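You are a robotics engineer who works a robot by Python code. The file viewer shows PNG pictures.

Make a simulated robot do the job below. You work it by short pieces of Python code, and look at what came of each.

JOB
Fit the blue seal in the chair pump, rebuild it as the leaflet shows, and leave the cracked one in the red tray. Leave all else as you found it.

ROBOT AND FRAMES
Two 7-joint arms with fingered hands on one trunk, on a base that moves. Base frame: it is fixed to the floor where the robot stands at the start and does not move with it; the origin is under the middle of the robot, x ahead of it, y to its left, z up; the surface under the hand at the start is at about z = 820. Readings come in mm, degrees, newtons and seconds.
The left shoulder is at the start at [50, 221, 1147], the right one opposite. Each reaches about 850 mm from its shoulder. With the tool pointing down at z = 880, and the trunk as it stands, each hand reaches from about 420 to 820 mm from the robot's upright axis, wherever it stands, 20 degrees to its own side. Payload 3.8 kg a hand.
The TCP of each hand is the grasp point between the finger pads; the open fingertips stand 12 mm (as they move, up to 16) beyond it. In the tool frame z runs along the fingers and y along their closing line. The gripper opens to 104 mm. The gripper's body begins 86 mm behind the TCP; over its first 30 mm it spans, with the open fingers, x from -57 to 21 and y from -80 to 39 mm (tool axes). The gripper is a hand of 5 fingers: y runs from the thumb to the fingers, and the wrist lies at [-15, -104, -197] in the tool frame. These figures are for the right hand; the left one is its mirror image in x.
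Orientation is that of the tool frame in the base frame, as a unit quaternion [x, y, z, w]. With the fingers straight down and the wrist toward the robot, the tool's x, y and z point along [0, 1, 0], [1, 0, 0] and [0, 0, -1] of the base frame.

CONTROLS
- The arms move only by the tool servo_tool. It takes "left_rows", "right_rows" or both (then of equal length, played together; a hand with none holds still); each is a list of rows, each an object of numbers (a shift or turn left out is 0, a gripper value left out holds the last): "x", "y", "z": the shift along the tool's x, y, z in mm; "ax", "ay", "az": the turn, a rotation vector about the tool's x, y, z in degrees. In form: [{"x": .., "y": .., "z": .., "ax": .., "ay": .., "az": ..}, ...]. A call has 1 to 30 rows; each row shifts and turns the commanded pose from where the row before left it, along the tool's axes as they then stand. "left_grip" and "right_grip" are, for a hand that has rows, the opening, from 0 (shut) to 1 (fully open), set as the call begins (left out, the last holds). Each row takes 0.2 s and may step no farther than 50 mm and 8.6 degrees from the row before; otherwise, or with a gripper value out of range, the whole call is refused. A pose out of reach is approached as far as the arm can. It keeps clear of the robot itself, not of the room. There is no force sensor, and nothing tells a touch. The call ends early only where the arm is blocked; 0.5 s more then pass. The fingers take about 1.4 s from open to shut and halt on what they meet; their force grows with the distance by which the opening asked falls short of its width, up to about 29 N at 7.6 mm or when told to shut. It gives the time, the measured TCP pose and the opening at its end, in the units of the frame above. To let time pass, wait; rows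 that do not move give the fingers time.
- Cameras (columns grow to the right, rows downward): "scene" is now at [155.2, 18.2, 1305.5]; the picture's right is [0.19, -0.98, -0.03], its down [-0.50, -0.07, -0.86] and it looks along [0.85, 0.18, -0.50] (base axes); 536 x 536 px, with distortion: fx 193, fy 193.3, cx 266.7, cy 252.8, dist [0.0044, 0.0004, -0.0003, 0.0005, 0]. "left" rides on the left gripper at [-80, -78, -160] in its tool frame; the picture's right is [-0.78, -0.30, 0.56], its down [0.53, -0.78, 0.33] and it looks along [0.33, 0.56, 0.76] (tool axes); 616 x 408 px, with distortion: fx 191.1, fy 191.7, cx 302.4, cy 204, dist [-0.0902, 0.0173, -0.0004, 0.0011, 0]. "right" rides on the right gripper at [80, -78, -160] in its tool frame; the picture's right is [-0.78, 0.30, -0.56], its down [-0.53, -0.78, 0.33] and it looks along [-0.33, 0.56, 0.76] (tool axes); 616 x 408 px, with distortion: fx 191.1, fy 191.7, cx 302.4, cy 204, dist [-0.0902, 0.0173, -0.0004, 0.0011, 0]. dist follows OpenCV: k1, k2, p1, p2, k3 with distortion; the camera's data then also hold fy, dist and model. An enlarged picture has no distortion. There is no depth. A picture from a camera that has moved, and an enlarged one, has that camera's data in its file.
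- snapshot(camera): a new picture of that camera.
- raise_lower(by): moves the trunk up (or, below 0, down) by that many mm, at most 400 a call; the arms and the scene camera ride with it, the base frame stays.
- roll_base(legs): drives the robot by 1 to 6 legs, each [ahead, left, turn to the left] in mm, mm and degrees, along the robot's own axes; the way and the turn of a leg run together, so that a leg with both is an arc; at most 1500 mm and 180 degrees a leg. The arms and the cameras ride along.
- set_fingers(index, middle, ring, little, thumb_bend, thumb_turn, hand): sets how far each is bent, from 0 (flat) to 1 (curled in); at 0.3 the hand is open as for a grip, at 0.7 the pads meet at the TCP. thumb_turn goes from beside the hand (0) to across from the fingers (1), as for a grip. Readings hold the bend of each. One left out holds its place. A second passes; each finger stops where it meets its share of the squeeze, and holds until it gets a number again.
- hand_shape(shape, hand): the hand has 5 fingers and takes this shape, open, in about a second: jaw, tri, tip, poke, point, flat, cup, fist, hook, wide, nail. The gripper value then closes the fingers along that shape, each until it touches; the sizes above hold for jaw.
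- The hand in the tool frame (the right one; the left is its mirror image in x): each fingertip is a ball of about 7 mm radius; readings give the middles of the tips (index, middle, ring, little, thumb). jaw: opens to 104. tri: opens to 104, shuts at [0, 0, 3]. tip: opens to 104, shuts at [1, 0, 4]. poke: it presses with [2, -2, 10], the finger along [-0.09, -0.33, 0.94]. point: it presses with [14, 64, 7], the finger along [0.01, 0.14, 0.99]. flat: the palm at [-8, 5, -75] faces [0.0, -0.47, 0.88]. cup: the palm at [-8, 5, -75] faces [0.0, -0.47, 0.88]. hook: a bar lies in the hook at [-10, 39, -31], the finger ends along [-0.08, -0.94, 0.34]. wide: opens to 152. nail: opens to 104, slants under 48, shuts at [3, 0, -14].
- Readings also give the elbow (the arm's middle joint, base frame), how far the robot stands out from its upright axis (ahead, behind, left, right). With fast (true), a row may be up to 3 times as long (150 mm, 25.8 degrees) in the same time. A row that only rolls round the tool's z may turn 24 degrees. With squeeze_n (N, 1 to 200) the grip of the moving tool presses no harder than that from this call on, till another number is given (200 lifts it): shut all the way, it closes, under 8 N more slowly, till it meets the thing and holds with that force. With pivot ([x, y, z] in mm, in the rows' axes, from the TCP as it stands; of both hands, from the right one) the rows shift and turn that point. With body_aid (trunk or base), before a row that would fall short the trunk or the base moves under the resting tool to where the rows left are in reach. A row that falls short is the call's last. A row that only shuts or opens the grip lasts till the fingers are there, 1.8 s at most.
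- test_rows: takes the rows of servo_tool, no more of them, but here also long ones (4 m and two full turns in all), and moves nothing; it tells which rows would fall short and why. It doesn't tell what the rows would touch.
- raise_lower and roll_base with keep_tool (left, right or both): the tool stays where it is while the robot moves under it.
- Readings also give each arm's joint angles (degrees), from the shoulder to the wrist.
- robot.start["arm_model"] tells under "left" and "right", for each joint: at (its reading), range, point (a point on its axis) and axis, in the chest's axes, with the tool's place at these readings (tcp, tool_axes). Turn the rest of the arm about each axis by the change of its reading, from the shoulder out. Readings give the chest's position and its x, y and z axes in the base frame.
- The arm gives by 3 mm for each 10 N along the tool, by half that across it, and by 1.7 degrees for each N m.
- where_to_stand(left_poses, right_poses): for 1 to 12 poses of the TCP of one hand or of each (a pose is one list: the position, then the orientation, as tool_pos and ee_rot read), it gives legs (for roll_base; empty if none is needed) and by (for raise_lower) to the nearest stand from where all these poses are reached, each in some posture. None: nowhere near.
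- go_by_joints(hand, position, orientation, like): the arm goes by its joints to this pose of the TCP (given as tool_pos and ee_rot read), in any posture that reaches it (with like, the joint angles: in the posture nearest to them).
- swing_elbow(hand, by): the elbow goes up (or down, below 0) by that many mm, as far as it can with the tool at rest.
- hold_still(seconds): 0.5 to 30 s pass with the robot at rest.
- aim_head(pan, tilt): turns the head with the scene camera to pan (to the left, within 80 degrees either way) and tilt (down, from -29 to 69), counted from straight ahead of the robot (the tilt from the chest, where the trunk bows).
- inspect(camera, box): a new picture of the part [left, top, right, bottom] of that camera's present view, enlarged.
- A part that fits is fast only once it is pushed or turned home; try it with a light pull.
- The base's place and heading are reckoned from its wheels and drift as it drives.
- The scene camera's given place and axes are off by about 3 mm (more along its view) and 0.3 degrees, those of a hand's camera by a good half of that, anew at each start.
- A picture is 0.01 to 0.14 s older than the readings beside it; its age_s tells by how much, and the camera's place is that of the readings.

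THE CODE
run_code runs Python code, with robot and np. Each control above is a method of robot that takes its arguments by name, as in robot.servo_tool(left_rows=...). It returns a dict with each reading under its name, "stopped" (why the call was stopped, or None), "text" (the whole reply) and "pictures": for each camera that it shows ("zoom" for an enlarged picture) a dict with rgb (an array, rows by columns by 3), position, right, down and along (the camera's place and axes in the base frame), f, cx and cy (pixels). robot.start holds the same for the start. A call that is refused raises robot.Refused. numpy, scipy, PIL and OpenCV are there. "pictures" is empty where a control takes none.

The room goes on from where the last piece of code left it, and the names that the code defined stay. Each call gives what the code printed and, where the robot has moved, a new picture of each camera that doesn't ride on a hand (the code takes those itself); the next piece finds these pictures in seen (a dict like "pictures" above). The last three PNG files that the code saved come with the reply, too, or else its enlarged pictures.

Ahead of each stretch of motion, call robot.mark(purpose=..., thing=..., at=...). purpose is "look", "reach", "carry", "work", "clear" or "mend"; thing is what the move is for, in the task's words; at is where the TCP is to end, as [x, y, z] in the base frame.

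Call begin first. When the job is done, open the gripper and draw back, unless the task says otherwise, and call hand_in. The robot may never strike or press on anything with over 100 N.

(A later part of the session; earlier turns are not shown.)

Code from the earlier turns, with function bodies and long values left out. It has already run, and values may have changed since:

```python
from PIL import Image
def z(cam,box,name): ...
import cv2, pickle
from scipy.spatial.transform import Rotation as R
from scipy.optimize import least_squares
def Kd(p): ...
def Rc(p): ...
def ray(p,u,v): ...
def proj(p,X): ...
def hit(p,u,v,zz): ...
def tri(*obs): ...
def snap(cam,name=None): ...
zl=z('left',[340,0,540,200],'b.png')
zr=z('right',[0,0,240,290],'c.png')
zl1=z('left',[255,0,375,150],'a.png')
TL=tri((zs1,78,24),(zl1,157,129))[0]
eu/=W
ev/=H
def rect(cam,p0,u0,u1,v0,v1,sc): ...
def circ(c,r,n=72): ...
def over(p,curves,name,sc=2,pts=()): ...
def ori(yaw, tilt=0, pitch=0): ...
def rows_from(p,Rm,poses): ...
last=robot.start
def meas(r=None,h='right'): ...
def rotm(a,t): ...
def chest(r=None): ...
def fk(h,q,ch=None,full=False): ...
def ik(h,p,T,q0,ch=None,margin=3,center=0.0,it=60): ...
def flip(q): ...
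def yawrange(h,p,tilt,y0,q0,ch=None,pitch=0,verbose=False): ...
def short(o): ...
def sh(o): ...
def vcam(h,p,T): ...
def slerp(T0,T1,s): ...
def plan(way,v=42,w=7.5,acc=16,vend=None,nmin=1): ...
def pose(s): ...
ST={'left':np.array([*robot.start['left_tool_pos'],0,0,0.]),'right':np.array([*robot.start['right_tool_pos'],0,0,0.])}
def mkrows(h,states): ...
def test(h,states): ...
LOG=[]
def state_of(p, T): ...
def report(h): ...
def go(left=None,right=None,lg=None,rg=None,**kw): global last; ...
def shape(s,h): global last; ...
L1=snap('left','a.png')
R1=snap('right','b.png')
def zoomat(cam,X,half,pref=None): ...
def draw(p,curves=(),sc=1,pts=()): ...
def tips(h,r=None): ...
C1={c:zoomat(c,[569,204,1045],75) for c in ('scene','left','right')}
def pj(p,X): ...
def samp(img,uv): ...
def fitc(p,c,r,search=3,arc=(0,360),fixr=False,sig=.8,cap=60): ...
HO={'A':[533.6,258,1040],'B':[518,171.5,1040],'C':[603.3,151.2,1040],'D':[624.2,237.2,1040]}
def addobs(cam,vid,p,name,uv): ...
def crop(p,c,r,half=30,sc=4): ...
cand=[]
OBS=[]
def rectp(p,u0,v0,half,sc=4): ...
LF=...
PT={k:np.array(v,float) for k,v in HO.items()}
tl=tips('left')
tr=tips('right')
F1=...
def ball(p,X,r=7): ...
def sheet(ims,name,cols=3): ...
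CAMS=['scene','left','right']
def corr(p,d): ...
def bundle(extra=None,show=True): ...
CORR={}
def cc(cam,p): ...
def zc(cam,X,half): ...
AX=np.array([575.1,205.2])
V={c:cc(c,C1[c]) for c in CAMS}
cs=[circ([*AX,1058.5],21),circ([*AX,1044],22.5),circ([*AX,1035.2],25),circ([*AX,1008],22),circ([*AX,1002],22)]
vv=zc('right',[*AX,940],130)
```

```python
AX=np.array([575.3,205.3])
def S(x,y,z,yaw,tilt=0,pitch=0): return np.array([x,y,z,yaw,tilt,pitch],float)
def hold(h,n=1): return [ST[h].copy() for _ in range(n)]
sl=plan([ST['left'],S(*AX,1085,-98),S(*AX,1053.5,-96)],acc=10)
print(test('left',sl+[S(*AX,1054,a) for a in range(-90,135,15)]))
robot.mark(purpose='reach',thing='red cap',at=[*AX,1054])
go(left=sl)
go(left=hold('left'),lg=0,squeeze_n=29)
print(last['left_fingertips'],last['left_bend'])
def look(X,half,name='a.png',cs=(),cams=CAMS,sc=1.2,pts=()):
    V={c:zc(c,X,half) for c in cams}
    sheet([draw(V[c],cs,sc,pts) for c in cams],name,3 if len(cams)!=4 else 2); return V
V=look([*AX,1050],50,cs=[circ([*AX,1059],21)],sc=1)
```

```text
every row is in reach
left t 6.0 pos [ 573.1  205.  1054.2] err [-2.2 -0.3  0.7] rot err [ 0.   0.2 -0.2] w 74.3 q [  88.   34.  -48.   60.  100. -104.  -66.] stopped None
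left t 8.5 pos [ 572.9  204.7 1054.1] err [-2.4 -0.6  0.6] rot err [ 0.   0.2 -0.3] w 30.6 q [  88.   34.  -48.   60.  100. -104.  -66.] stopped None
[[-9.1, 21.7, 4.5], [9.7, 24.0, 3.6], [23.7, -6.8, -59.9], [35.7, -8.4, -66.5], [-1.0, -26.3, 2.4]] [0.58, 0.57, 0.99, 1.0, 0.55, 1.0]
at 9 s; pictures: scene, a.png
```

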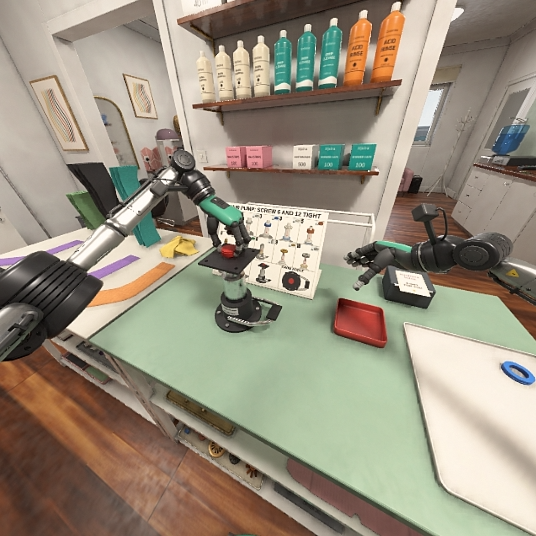

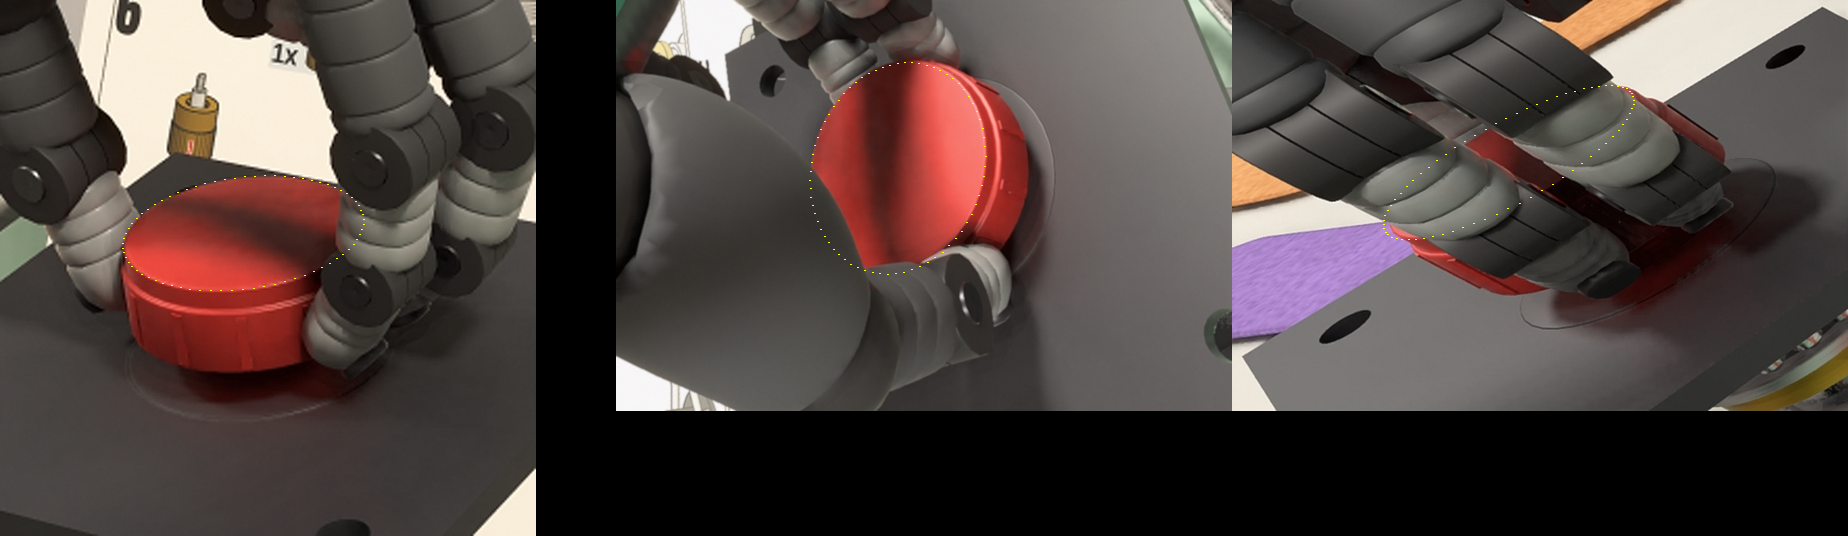

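```python
for l in LOG: print(l['chest position'],l['robot x, y, heading'],l['right_tool_pos'])
def sync(h):
    p,T=meas(last,h); ST[h][:3]=p
def turn_states(h,deg,dz=0,step=8,ax=None):
    ax=AX if ax is None else ax
    s0=ST[h].copy();n=int(np.ceil(abs(deg)/step))+1
    st=np.minimum(np.minimum((np.arange(n)+1)/2,(n-np.arange(n))/2),1);f=np.cumsum(st)/st.sum()
    out=[]
    for k in f:
        a=np.radians(deg*k);M=np.array([[np.cos(a),-np.sin(a)],[np.sin(a),np.cos(a)]])
        s=s0.copy();s[:2]=ax+M@(s0[:2]-ax);s[2]+=dz*k;s[3]+=deg*k;out.append(s)
    return out
sync('left')
robot.mark(purpose='work',thing='red cap',at=[*AX,1054])
go(left=turn_states('left',96,0.5,step=10))
print(last['left_fingertips'])
V=look([*AX,1040],75,cs=[circ([*AX,1059],21)],sc=1,pts=[PT[k] for k in 'ABCD'])
```

```text
[10.9, -1.1, 1154.8] [1.5, 2.6, -0.1] [589.1, -109.5, 1012.3]
[12.3, -0.5, 1151.1] [1.5, 2.6, -0.1] [589.3, -109.6, 1012.1]
[12.2, -0.7, 1151.1] [1.5, 2.6, -0.1] [589.2, -109.7, 1012.2]
left t 11.1 pos [ 577.9  202.1 1054.2] err [ 1.8 -0.9 -0.4] rot err [-0.2  0.1  0. ] w 29.3 q [ 83.  49. -55. 102.  58. -89.  43.] stopped None
[[-10.4, 21.4, 4.3], [8.9, 23.0, 2.7], [24.9, -5.5, -64.7], [37.5, -4.4, -70.6], [-2.0, -27.0, 3.4]]
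at 11 s; pictures: scene, a.png
```

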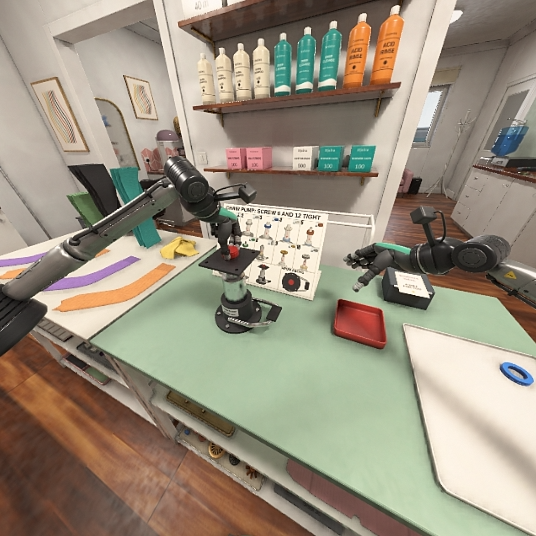

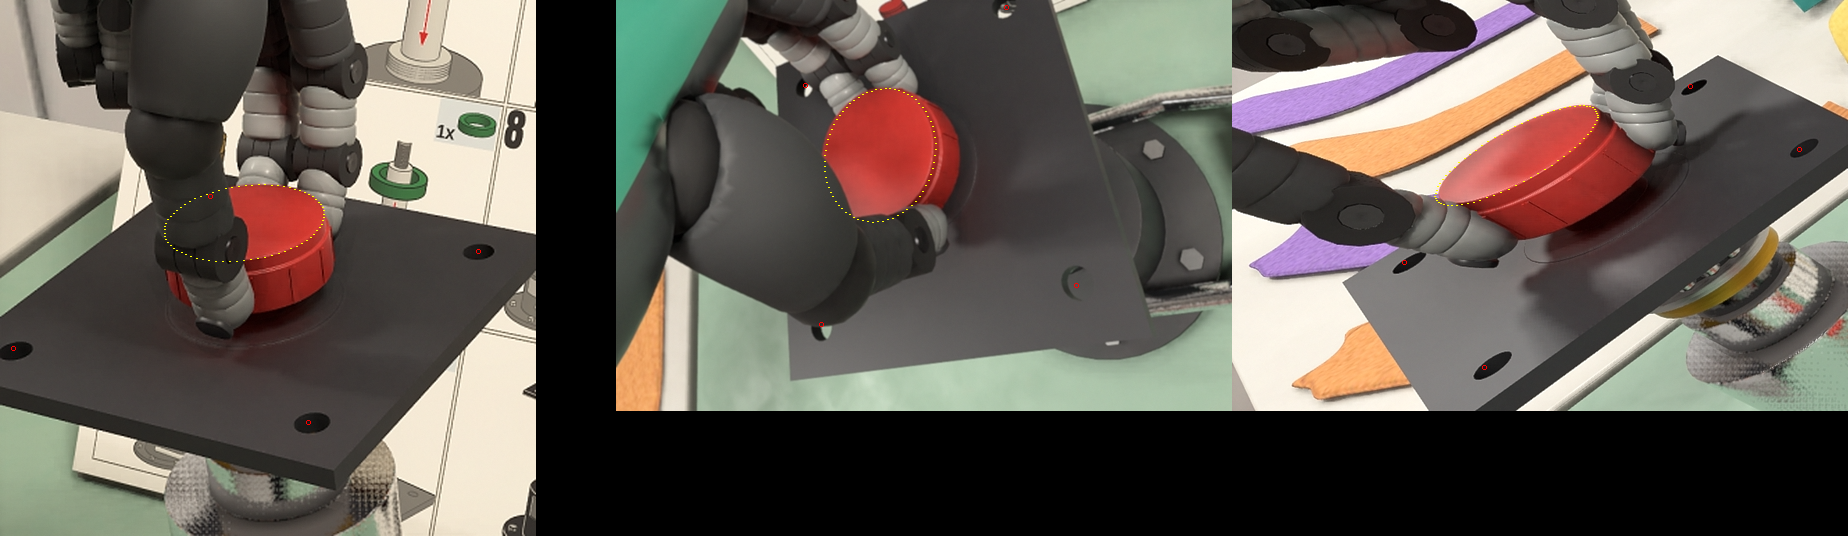

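```python
ST['left'][:3]+=[2.4,.6,-.6]
def holes(vid,cams=('left',),names='ABCD'):
    out=[]
    for cam in cams:
        p=zoomat(cam,[*AX,1035],85);q=cc(cam,p)
        for n in names:
            c,r,s=fitc(q,PT[n],4.3,search=2,fixr=True); print(cam,n,c-PT[n],round(s,1)); out.append((cam,vid,p,n,pj(q,c)))
    return out
h2=holes(2)
print([fitc(V[c],[*AX,1059],21,search=2)[0] for c in CAMS])
st=turn_states('left',125,0.7,step=10)
d=np.array([*AX,0])-np.array([*st[-1][:2],0]); d[:2]-=[0.0,0.0]
for i,s in enumerate(st): s[:2]+=d[:2]*(i+1)/len(st)*0.6
print(test('left',st))
go(left=st)
print(last['left_fingertips'])
V=look([*AX,1045],55,cs=[circ([*AX,1059],21)],sc=1,pts=[PT[k] for k in 'ABCD'])
print([fitc(V[c],[*AX,1060],21,search=3)[0] for c in CAMS])
```

```text
left A [-0.8  0.3  0. ] 5.2
left B [ 0.8 -0.4  0. ] 3.8
left C [1.1 0.5 0. ] 6.7
left D [-0.2  1.2  0. ] 6.4
[array([ 575.5,  205.3, 1059. ]), array([ 576. ,  205.5, 1059. ]), array([ 576.1,  204.9, 1059. ])]
every row is in reach
left t 14.4 pos [ 576.6  206.6 1055.6] err [ 1.5 -0.2  0.9] rot err [-0.3  0.   0.3] w 28.5 q [ 126.    7. -135.   47.  119. -115.  147.] stopped None
[[-10.3, 20.2, 3.6], [7.7, 22.9, 4.0], [24.9, -5.5, -64.7], [37.5, -4.4, -70.6], [-2.2, -26.9, 3.3]]
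[array([ 574.5,  204.7, 1060. ]), array([ 573.8,  203.7, 1060. ]), array([ 574.6,  207. , 1060. ])]
at 14 s; pictures: scene, a.png
```

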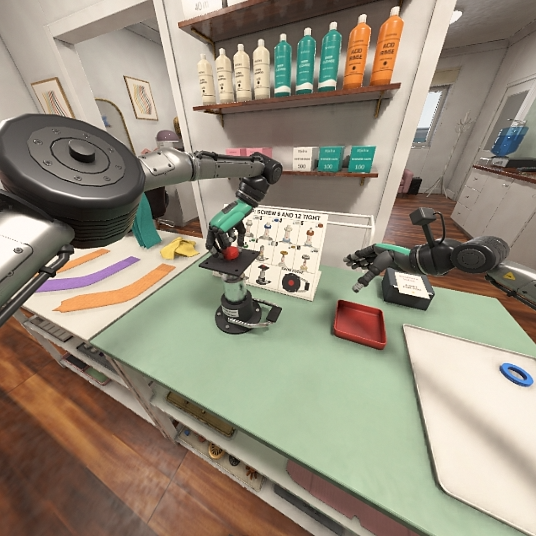

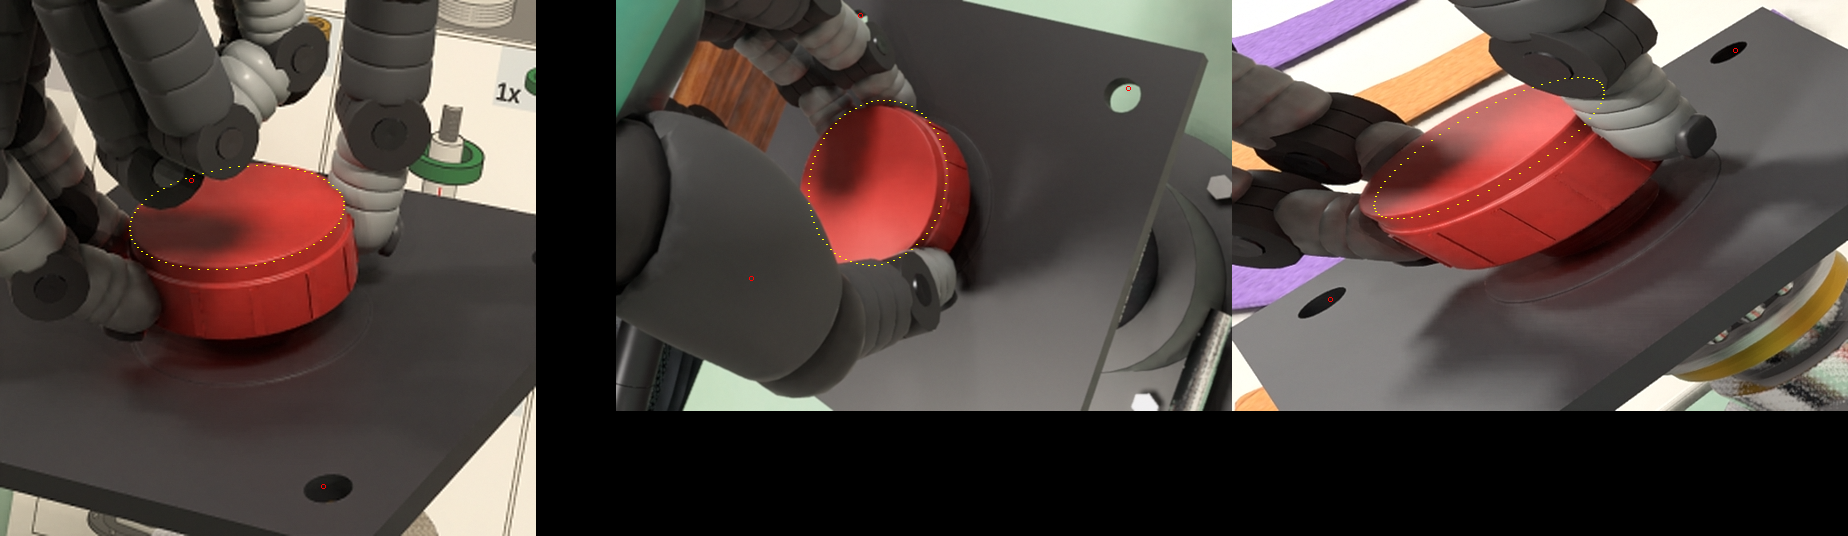

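```python
def roll(h,to,step=18):
    s0=ST[h].copy();deg=to-s0[3];n=int(np.ceil(abs(deg)/step))+1
    st=np.minimum(np.minimum((np.arange(n)+1)/2,(n-np.arange(n))/2),1);f=np.cumsum(st)/st.sum()
    out=[]
    for k in f: s=s0.copy();s[3]+=deg*k;out.append(s)
    return out
def mkrows(h,states):
    rows=rows_from(*pose(ST[h]),[pose(s) for s in states])
    return [{k:v for k,v in r.items() if abs(v)>1e-4} or {'z':0.0} for r in rows]
print(ST['left'])
go(left=hold('left')+[s for s in roll('left',-96)],lg=0.62)
V=look([*AX,1045],55,cs=[circ([*AX,1060],21)],sc=1,pts=[PT[k] for k in 'ABCD'])
print(last['left_fingertips'])
```

```text
[ 575.1  206.8 1054.7  125.     0.     0. ]
left t 18.9 pos [ 572.5  208.  1056.4] err [-2.6  1.2  1.7] rot err [ 0.   0.  -0.1] w 63.2 q [113.  41. -97.  60. 134. -88. -75.] stopped None
[[-9.1, 38.9, 4.5], [8.7, 39.0, 3.9], [25.2, -6.7, -53.9], [35.9, -7.6, -62.3], [-0.2, -40.9, 2.4]]
at 19 s; pictures: scene, a.png
```

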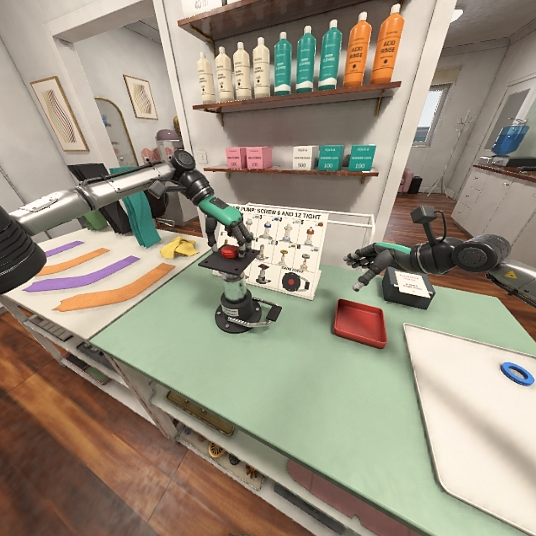

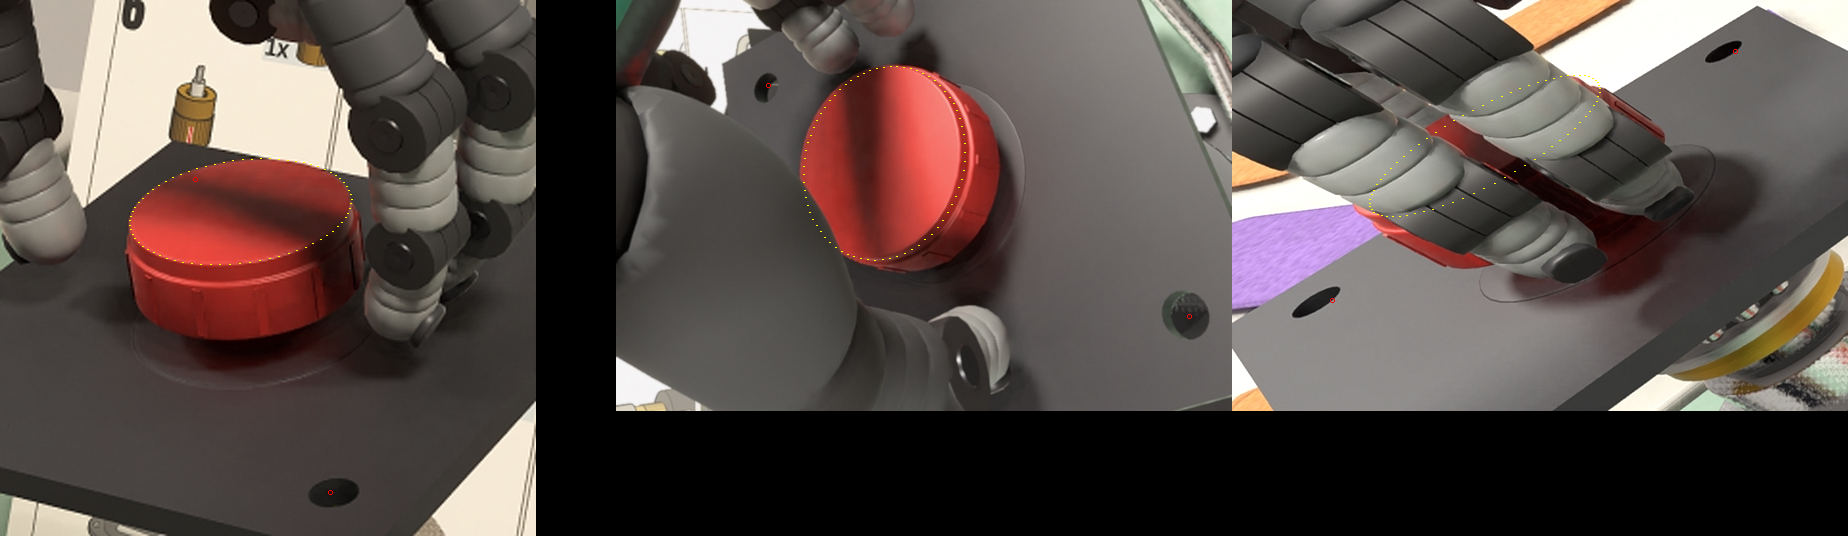

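```python
def onaxis(h,z,yaw,tilt=0,off=(0,0,0),ax=None):
    """state with the tool point `off` on the pump axis at height z"""
    ax=AX if ax is None else ax
    return S(*(np.array([*ax,z])-ori(yaw,tilt)@np.array(off,float)),yaw,tilt)
go(left=[onaxis('left',1054.5,-96,0,(-1.2,0,0))],lg=0.55)
go(left=hold('left'),lg=0,squeeze_n=20)
print(last['left_fingertips'])
st=turn_states('left',212,1,step=15)
for i,s in enumerate(st[-4:]): s[2]+=(i+1)*0.9
go(left=st)
print(last['left_fingertips'])
V=look([*AX,1045],55,cs=[circ([*AX,1060],21)],sc=1,pts=[PT[k] for k in 'ABCD'])
```

```text
left t 19.6 pos [ 576.   205.  1055.6] err [-0.5 -0.2  1.1] rot err [ 0.1 -0.1  0. ] w 54.6 q [113.  40. -97.  60. 134. -88. -75.] stopped None
left t 21.3 pos [ 575.8  204.7 1055.5] err [-0.7 -0.5  1. ] rot err [ 0.1 -0.   0.2] w 34.2 q [113.  40. -97.  60. 134. -88. -75.] stopped None
[[-9.2, 23.7, 3.9], [8.6, 25.4, 4.1], [24.9, -6.6, -60.5], [35.7, -7.8, -67.1], [-0.7, -25.9, 2.9]]
left t 24.9 pos [ 576.1  206.2 1057.5] err [ 1.9  1.4 -1.6] rot err [ 0.3 -0.3 -0.1] w 31.4 q [ 127.   12. -127.   55.  109. -115.  144.] stopped None
[[-9.2, 21.7, 4.5], [8.6, 24.0, 3.8], [24.6, -3.5, -66.7], [37.9, -6.3, -71.2], [0.7, -27.4, 3.0]]
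at 25 s; pictures: scene, a.png
```

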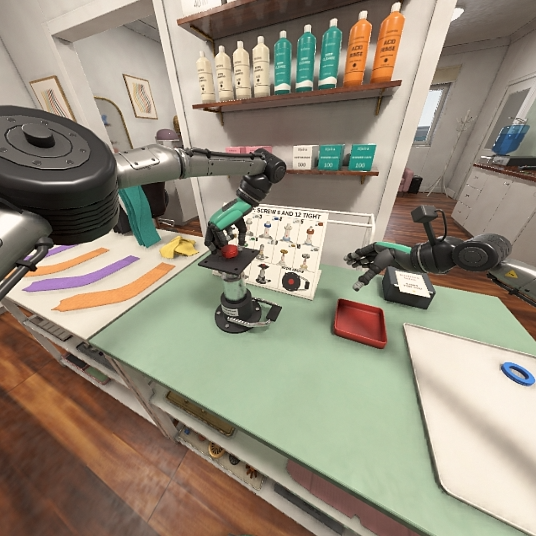

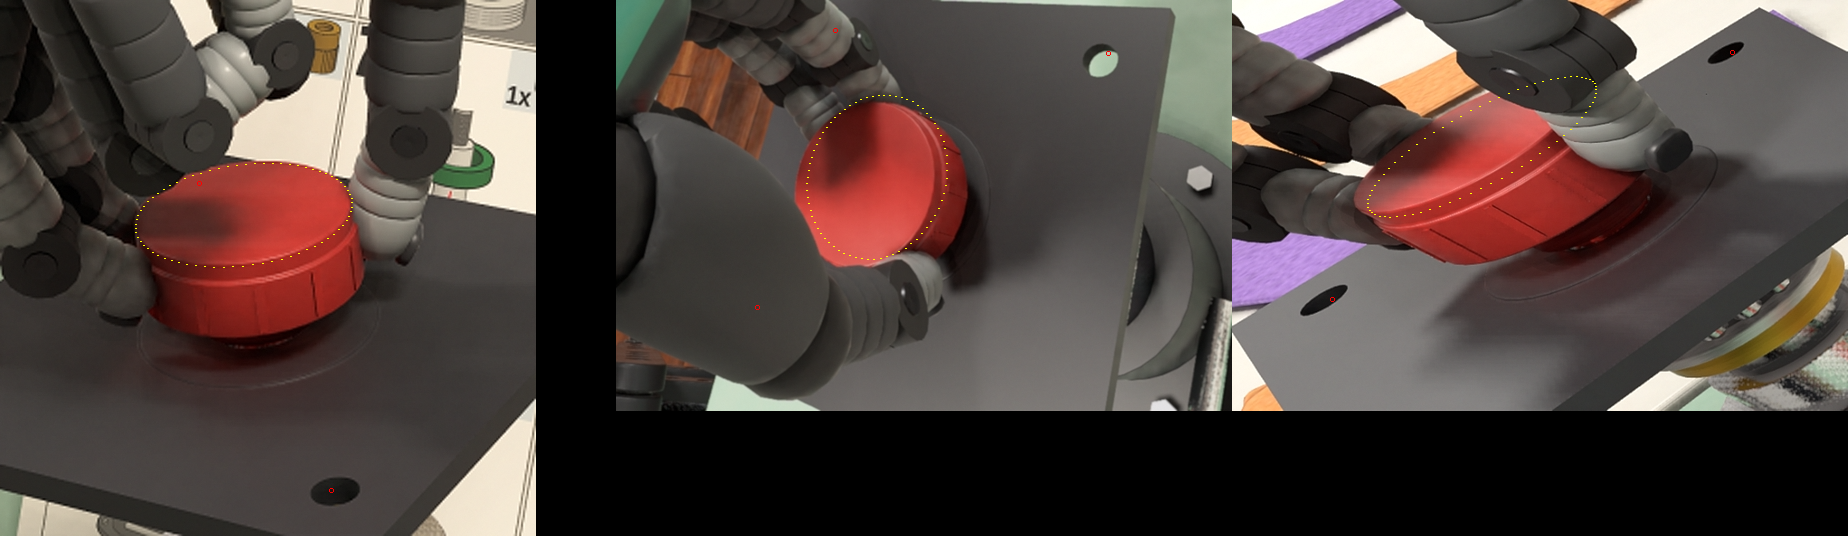

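```python
def lerp_roll(h,target,step=18):
    s0=ST[h].copy();deg=target[3]-s0[3];n=int(np.ceil(abs(deg)/step))+1
    st=np.minimum(np.minimum((np.arange(n)+1)/2,(n-np.arange(n))/2),1);f=np.cumsum(st)/st.sum()
    return [s0+(target-s0)*k for k in f]
def capstroke(zz,lift=3.6):
    go(left=hold('left')+lerp_roll('left',onaxis('left',zz,-96,0,(-1.2,0,0))),lg=0.58)
    go(left=hold('left'),lg=0,squeeze_n=15)
    print(last['left_fingertips'])
    st=turn_states('left',208,1,step=15)
    for i,s in enumerate(st[-4:]): s[2]+=(i+1)*lift/4
    go(left=st)
    print(last['left_fingertips'])
capstroke(1055)
V=look([*AX,1045],55,cs=[circ([*AX,1061],21)],sc=1,pts=[PT[k] for k in 'ABCD'])
```

```text
left t 29.1 pos [ 578.6  207.5 1059.1] err [2.1 2.3 4.1] rot err [-0.5 -0.1 -0.2] w 61.8 q [113.  40. -98.  58. 135. -88. -76.] stopped None
left t 31.0 pos [ 577.   204.2 1057.8] err [ 0.5 -1.   2.8] rot err [-0.2 -0.1 -0.1] w 35.9 q [113.  40. -98.  59. 135. -88. -75.] stopped None
[[-9.5, 24.9, 3.9], [9.6, 23.4, 3.8], [25.8, -6.7, -60.9], [36.0, -7.4, -65.9], [-0.3, -25.9, 3.5]]
left t 34.4 pos [ 574.9  205.1 1060.2] err [0.7 0.2 0.6] rot err [-0.2  0.2 -0.1] w 34.3 q [ 128.   13. -126.   58.  107. -114.  141.] stopped None
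[[-10.2, 24.0, 4.1], [9.6, 23.4, 3.8], [25.1, -4.4, -65.5], [37.1, -5.1, -70.2], [0.8, -27.3, 3.2]]
at 34 s; pictures: scene, a.png
```

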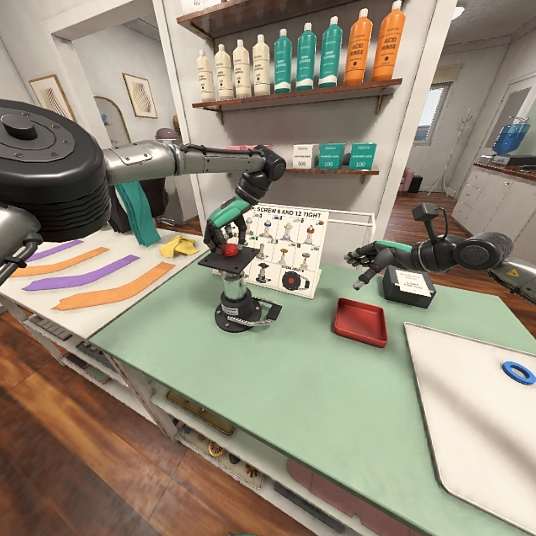

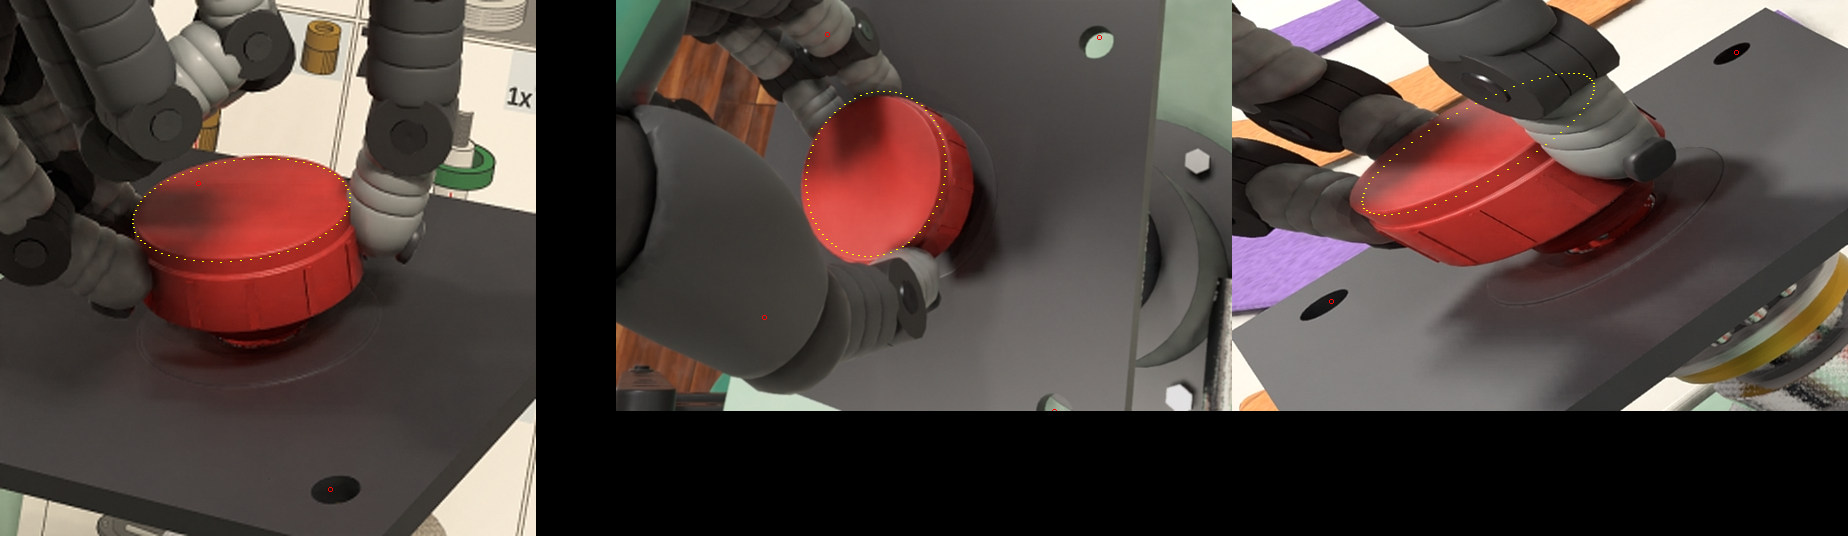

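```python
capstroke(1055.0,lift=4.5)
for l in LOG[-6:]: print(l['chest position'],l['right_tool_pos'])
V=look([*AX,1045],55,cs=[circ([*AX,1062],21)],sc=1,pts=[PT[k] for k in 'ABCD'])
```

```text
left t 38.8 pos [ 575.5  206.3 1057. ] err [-1.   1.1  2. ] rot err [-0.1 -0.2  0.2] w 61.2 q [114.  40. -99.  60. 136. -88. -75.] stopped None
left t 41.5 pos [ 576.4  204.7 1057.2] err [-0.1 -0.5  2.2] rot err [-0.  -0.1  0.3] w 36.3 q [114.  40. -99.  60. 136. -88. -75.] stopped None
[[-9.0, 27.2, 4.6], [8.4, 26.0, 4.4], [25.2, -5.8, -65.0], [36.1, -6.4, -70.1], [-0.2, -25.5, 3.0]]
left t 44.9 pos [ 574.   205.4 1059.9] err [-0.2  0.5 -0.6] rot err [ 0.3 -0.3 -0.1] w 32.9 q [ 127.   13. -126.   58.  106. -114.  142.] stopped None
[[-9.8, 23.5, 4.3], [10.5, 23.4, 4.5], [25.2, -4.7, -65.3], [36.1, -5.5, -70.1], [1.8, -27.5, 3.3]]
[11.4, -0.4, 1154.1] [590.5, -109.6, 1011.6]
[11.1, -0.5, 1154.1] [590.2, -109.8, 1012.1]
[11.8, -0.4, 1151.3] [591.2, -109.4, 1010.4]
[11.1, 0.3, 1151.2] [589.3, -109.6, 1011.6]
[12.1, 0.8, 1151.5] [591.2, -109.5, 1011.4]
[12.6, 0.5, 1151.7] [589.9, -110.5, 1011.1]
at 45 s; pictures: scene, a.png
```

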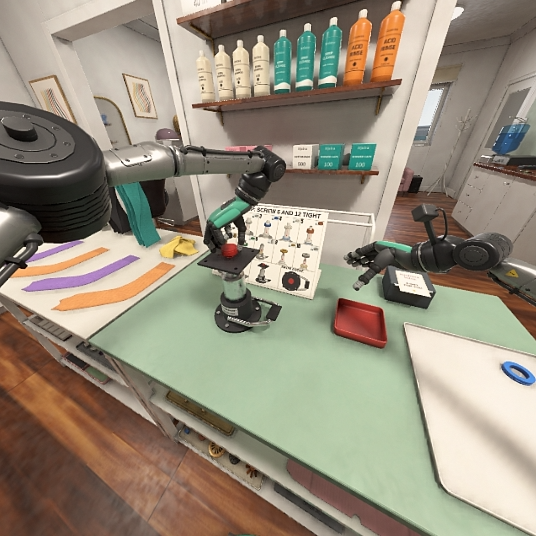

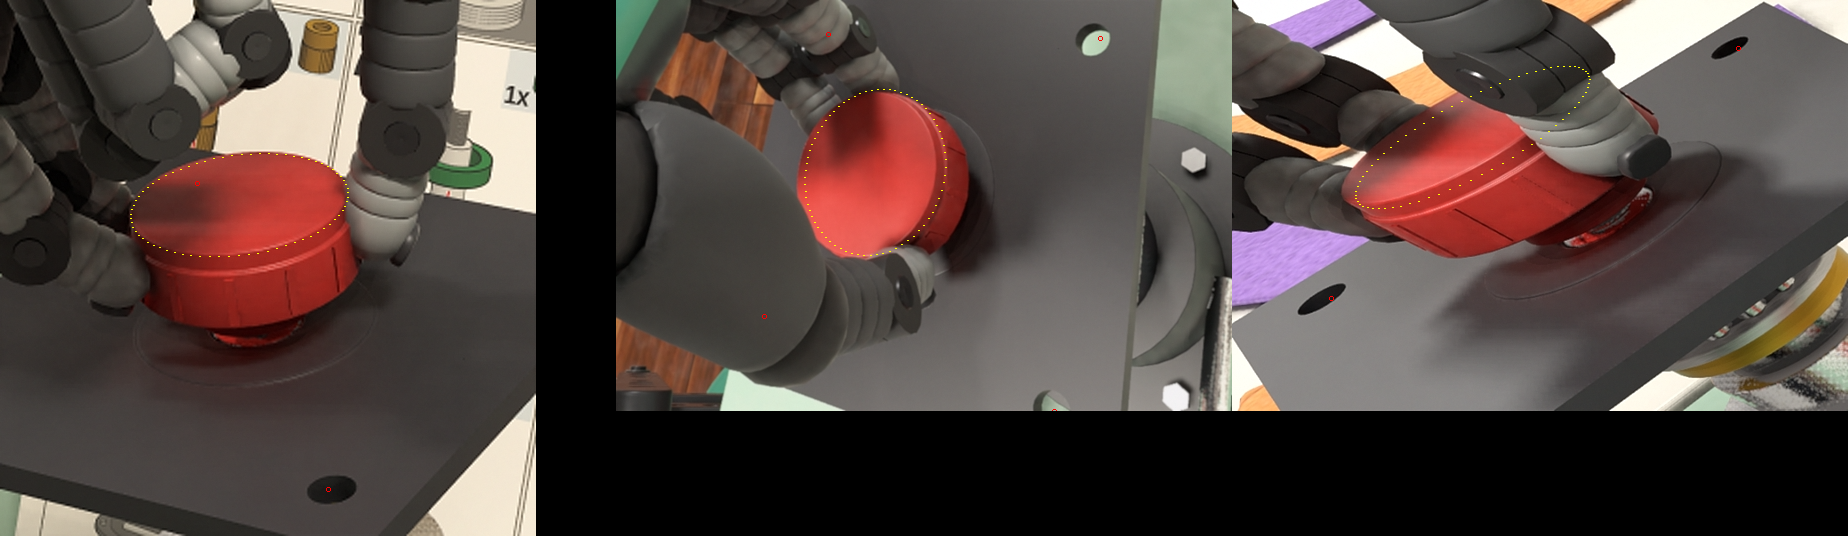

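```python
def capz(guess):
    p=zc('scene',[*AX,1045],55)
    b,_,_=fitc(p,PT['B'],4.3,search=3,fixr=True)
    # shift the camera so that hole B agrees, then fit height only
    p=dict(p);p['position']=p['position']-(b-PT['B'])
    c,r,s=fitc(p,[*AX,guess],21,search=6,fixr=True)
    o=p['position'];w=c-o;t=((AX-o[:2])@w[:2])/(w[:2]@w[:2]);X=o+t*w
    return X,s
zc0=capz(1062.3);print(zc0)
capstroke(1055.8,lift=4.5)
print(capz(1064))
V=look([*AX,1045],55,cs=[circ([*AX,1063],21)],sc=1,pts=[PT[k] for k in 'ABCD'])
```

```text
(array([ 575. ,  205.9, 1062.5]), np.float64(7.1673899691334615))
left t 49.2 pos [ 575.8  207.7 1059.7] err [-0.7  2.5  3.9] rot err [-0.1 -0.2  0. ] w 59.8 q [113.  40. -98.  59. 135. -89. -75.] stopped None
left t 50.7 pos [ 577.1  208.1 1059.5] err [0.6 2.9 3.7] rot err [-0.3 -0.1  0.3] w 38.2 q [113.  40. -98.  59. 135. -88. -75.] stopped None
[[-8.9, 28.6, 3.6], [7.5, 28.0, 4.5], [24.7, -7.2, -55.9], [35.8, -7.5, -62.2], [0.5, -24.7, 3.1]]
left t 54.2 pos [ 576.2  205.7 1061.8] err [2.  0.8 0.5] rot err [ 0.2 -0.2 -0.1] w 34.3 q [ 128.   13. -126.   58.  107. -114.  141.] stopped None
[[-8.2, 24.4, 3.6], [8.6, 23.6, 4.5], [26.0, -3.3, -65.6], [37.1, -6.0, -71.3], [2.3, -26.2, 2.5]]
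(array([ 575. ,  205.9, 1063.4]), np.float64(7.262348397649446))
at 54 s; pictures: scene, a.png
```

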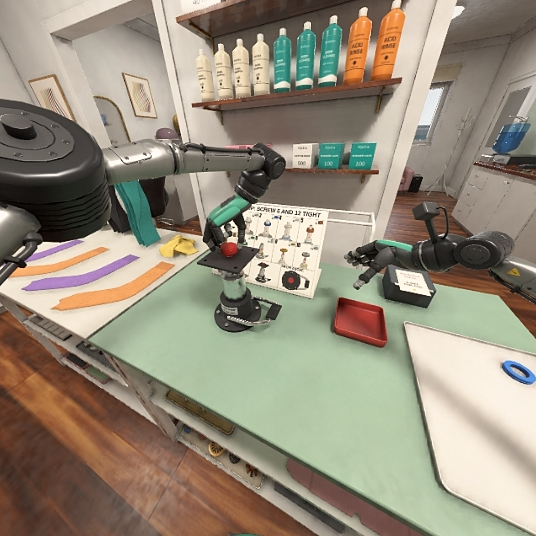

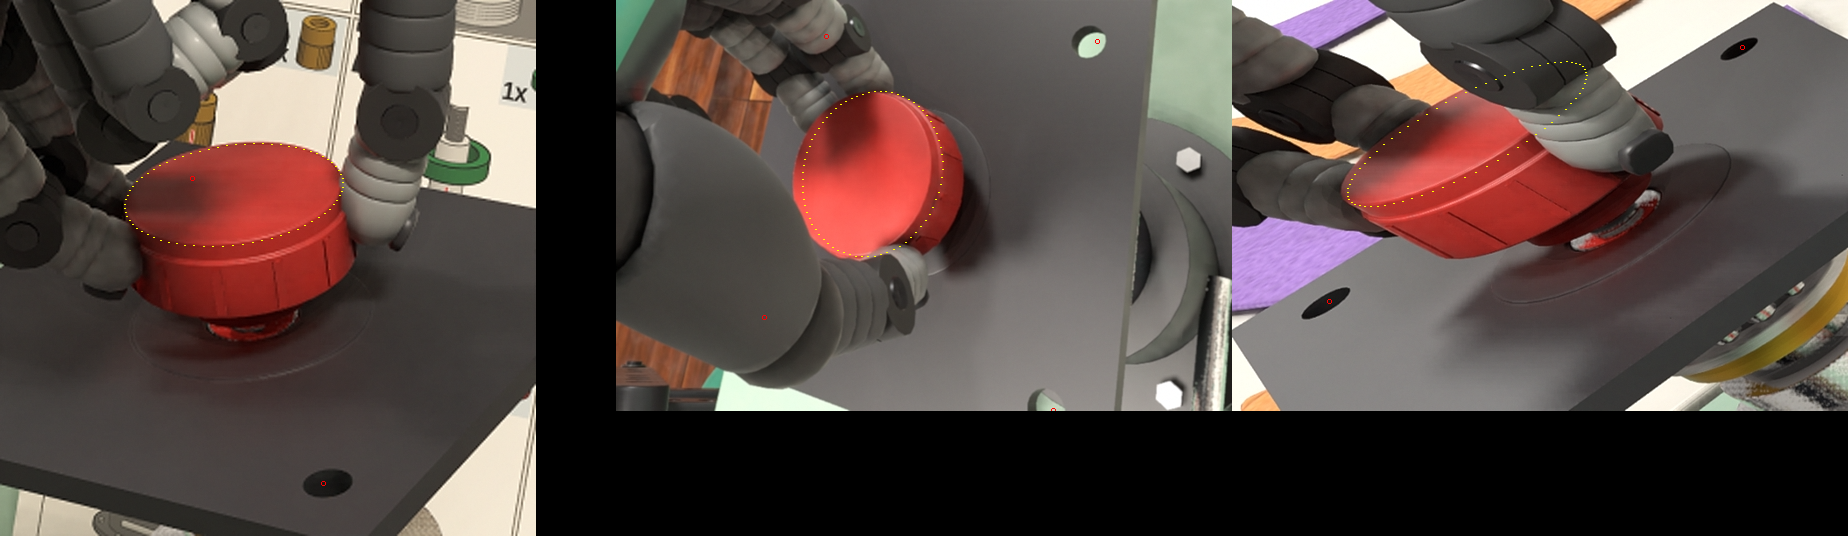

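```python
zprev=1063.4;tot=1057
for k in range(2):
    capstroke(zprev-7.5,lift=4.5);tot+=208
    X,s=capz(zprev+2);print(tot,X,s)
    d=X[2]-zprev;zprev=X[2]
    if d>1.6 or d<0.4: break
V=look([*AX,1045],55,cs=[circ([*AX,zprev],21)],sc=1,pts=[PT[k] for k in 'ABCD'])
```

```text
left t 58.5 pos [ 575.6  206.7 1058.7] err [-0.9  1.5  2.8] rot err [-0.4 -0.2  0.2] w 60.3 q [114.  40. -99.  60. 136. -88. -75.] stopped None
left t 60.2 pos [ 575.9  207.1 1058.8] err [-0.6  1.9  2.9] rot err [-0.1 -0.2  0.4] w 38.9 q [114.  40. -99.  60. 136. -88. -75.] stopped None
[[-9.5, 27.4, 4.1], [8.8, 27.6, 2.5], [25.7, -6.9, -58.3], [36.9, -8.0, -64.1], [-0.5, -24.1, 3.4]]
left t 63.6 pos [ 575.   205.7 1065.4] err [0.8 0.8 4. ] rot err [ 0.4 -0.2  0.4] w 36.2 q [ 128.   13. -127.   57.  108. -114.  141.] stopped None
[[-9.2, 24.8, 3.0], [8.2, 24.8, 2.8], [25.3, -4.7, -65.1], [37.0, -6.0, -70.2], [0.5, -26.1, 3.0]]
1265 [ 574.6  206.8 1069.9] 5.517571904247073
at 64 s; pictures: scene, a.png
```

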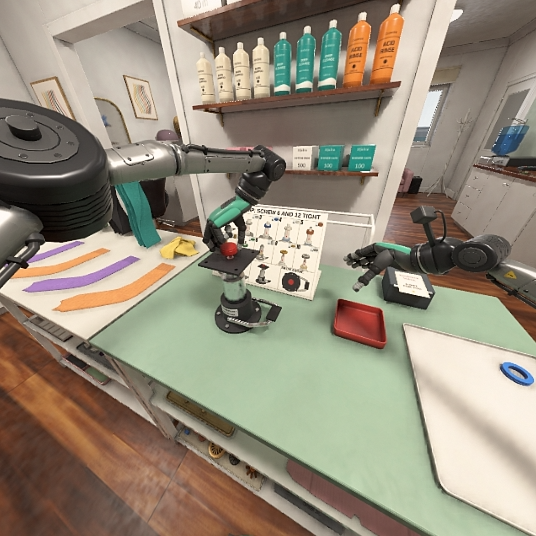

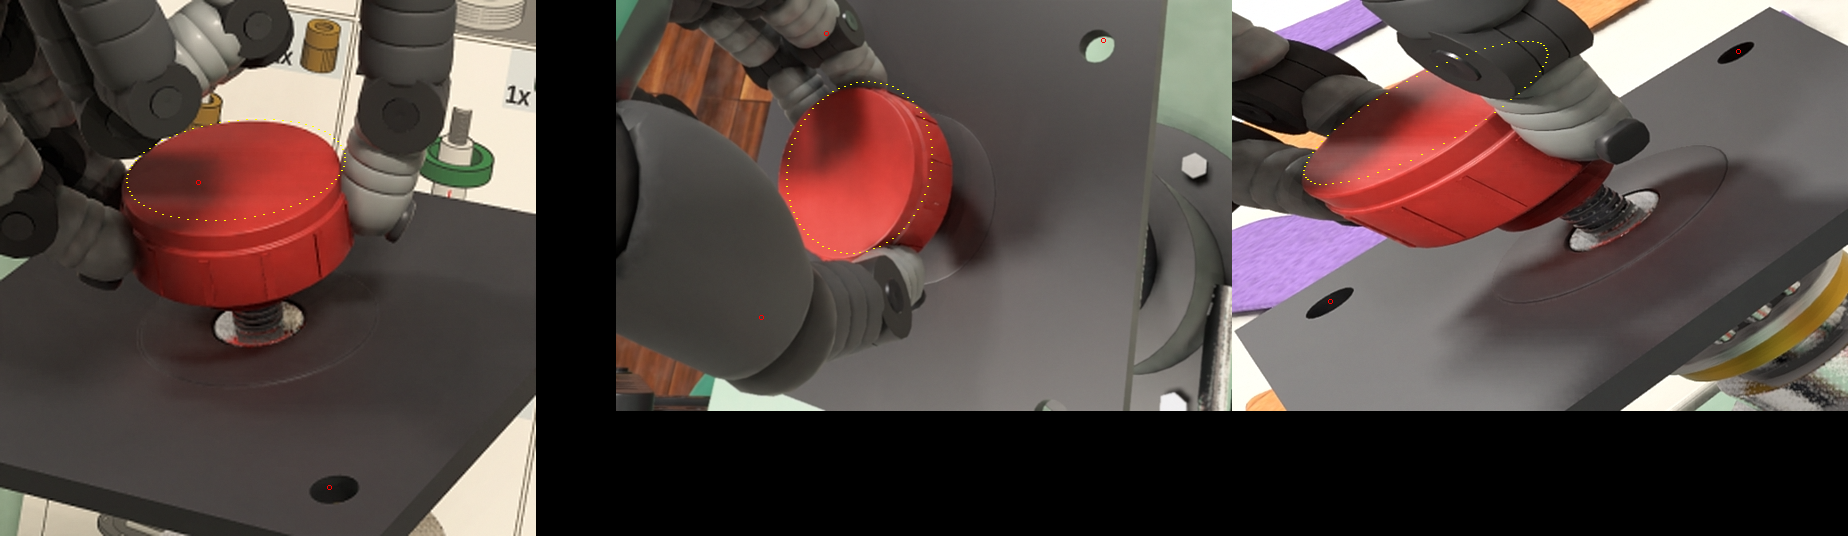

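```python
def anchored(cam,X,half,ref=('B',)):
    return zc(cam,X,half)
vs=zc('scene',[*AX,835],95);vr=zc('right',[*AX,835],95)
cs=[circ([*AX,828],75,120),circ([*AX,820],75,120),circ([*AX,893],48,120)]
draw(vs,cs,2.4).save('a.png');draw(vr,cs,2.2).save('b.png')
```

```text
at 64 s; pictures: a.png, b.png
```

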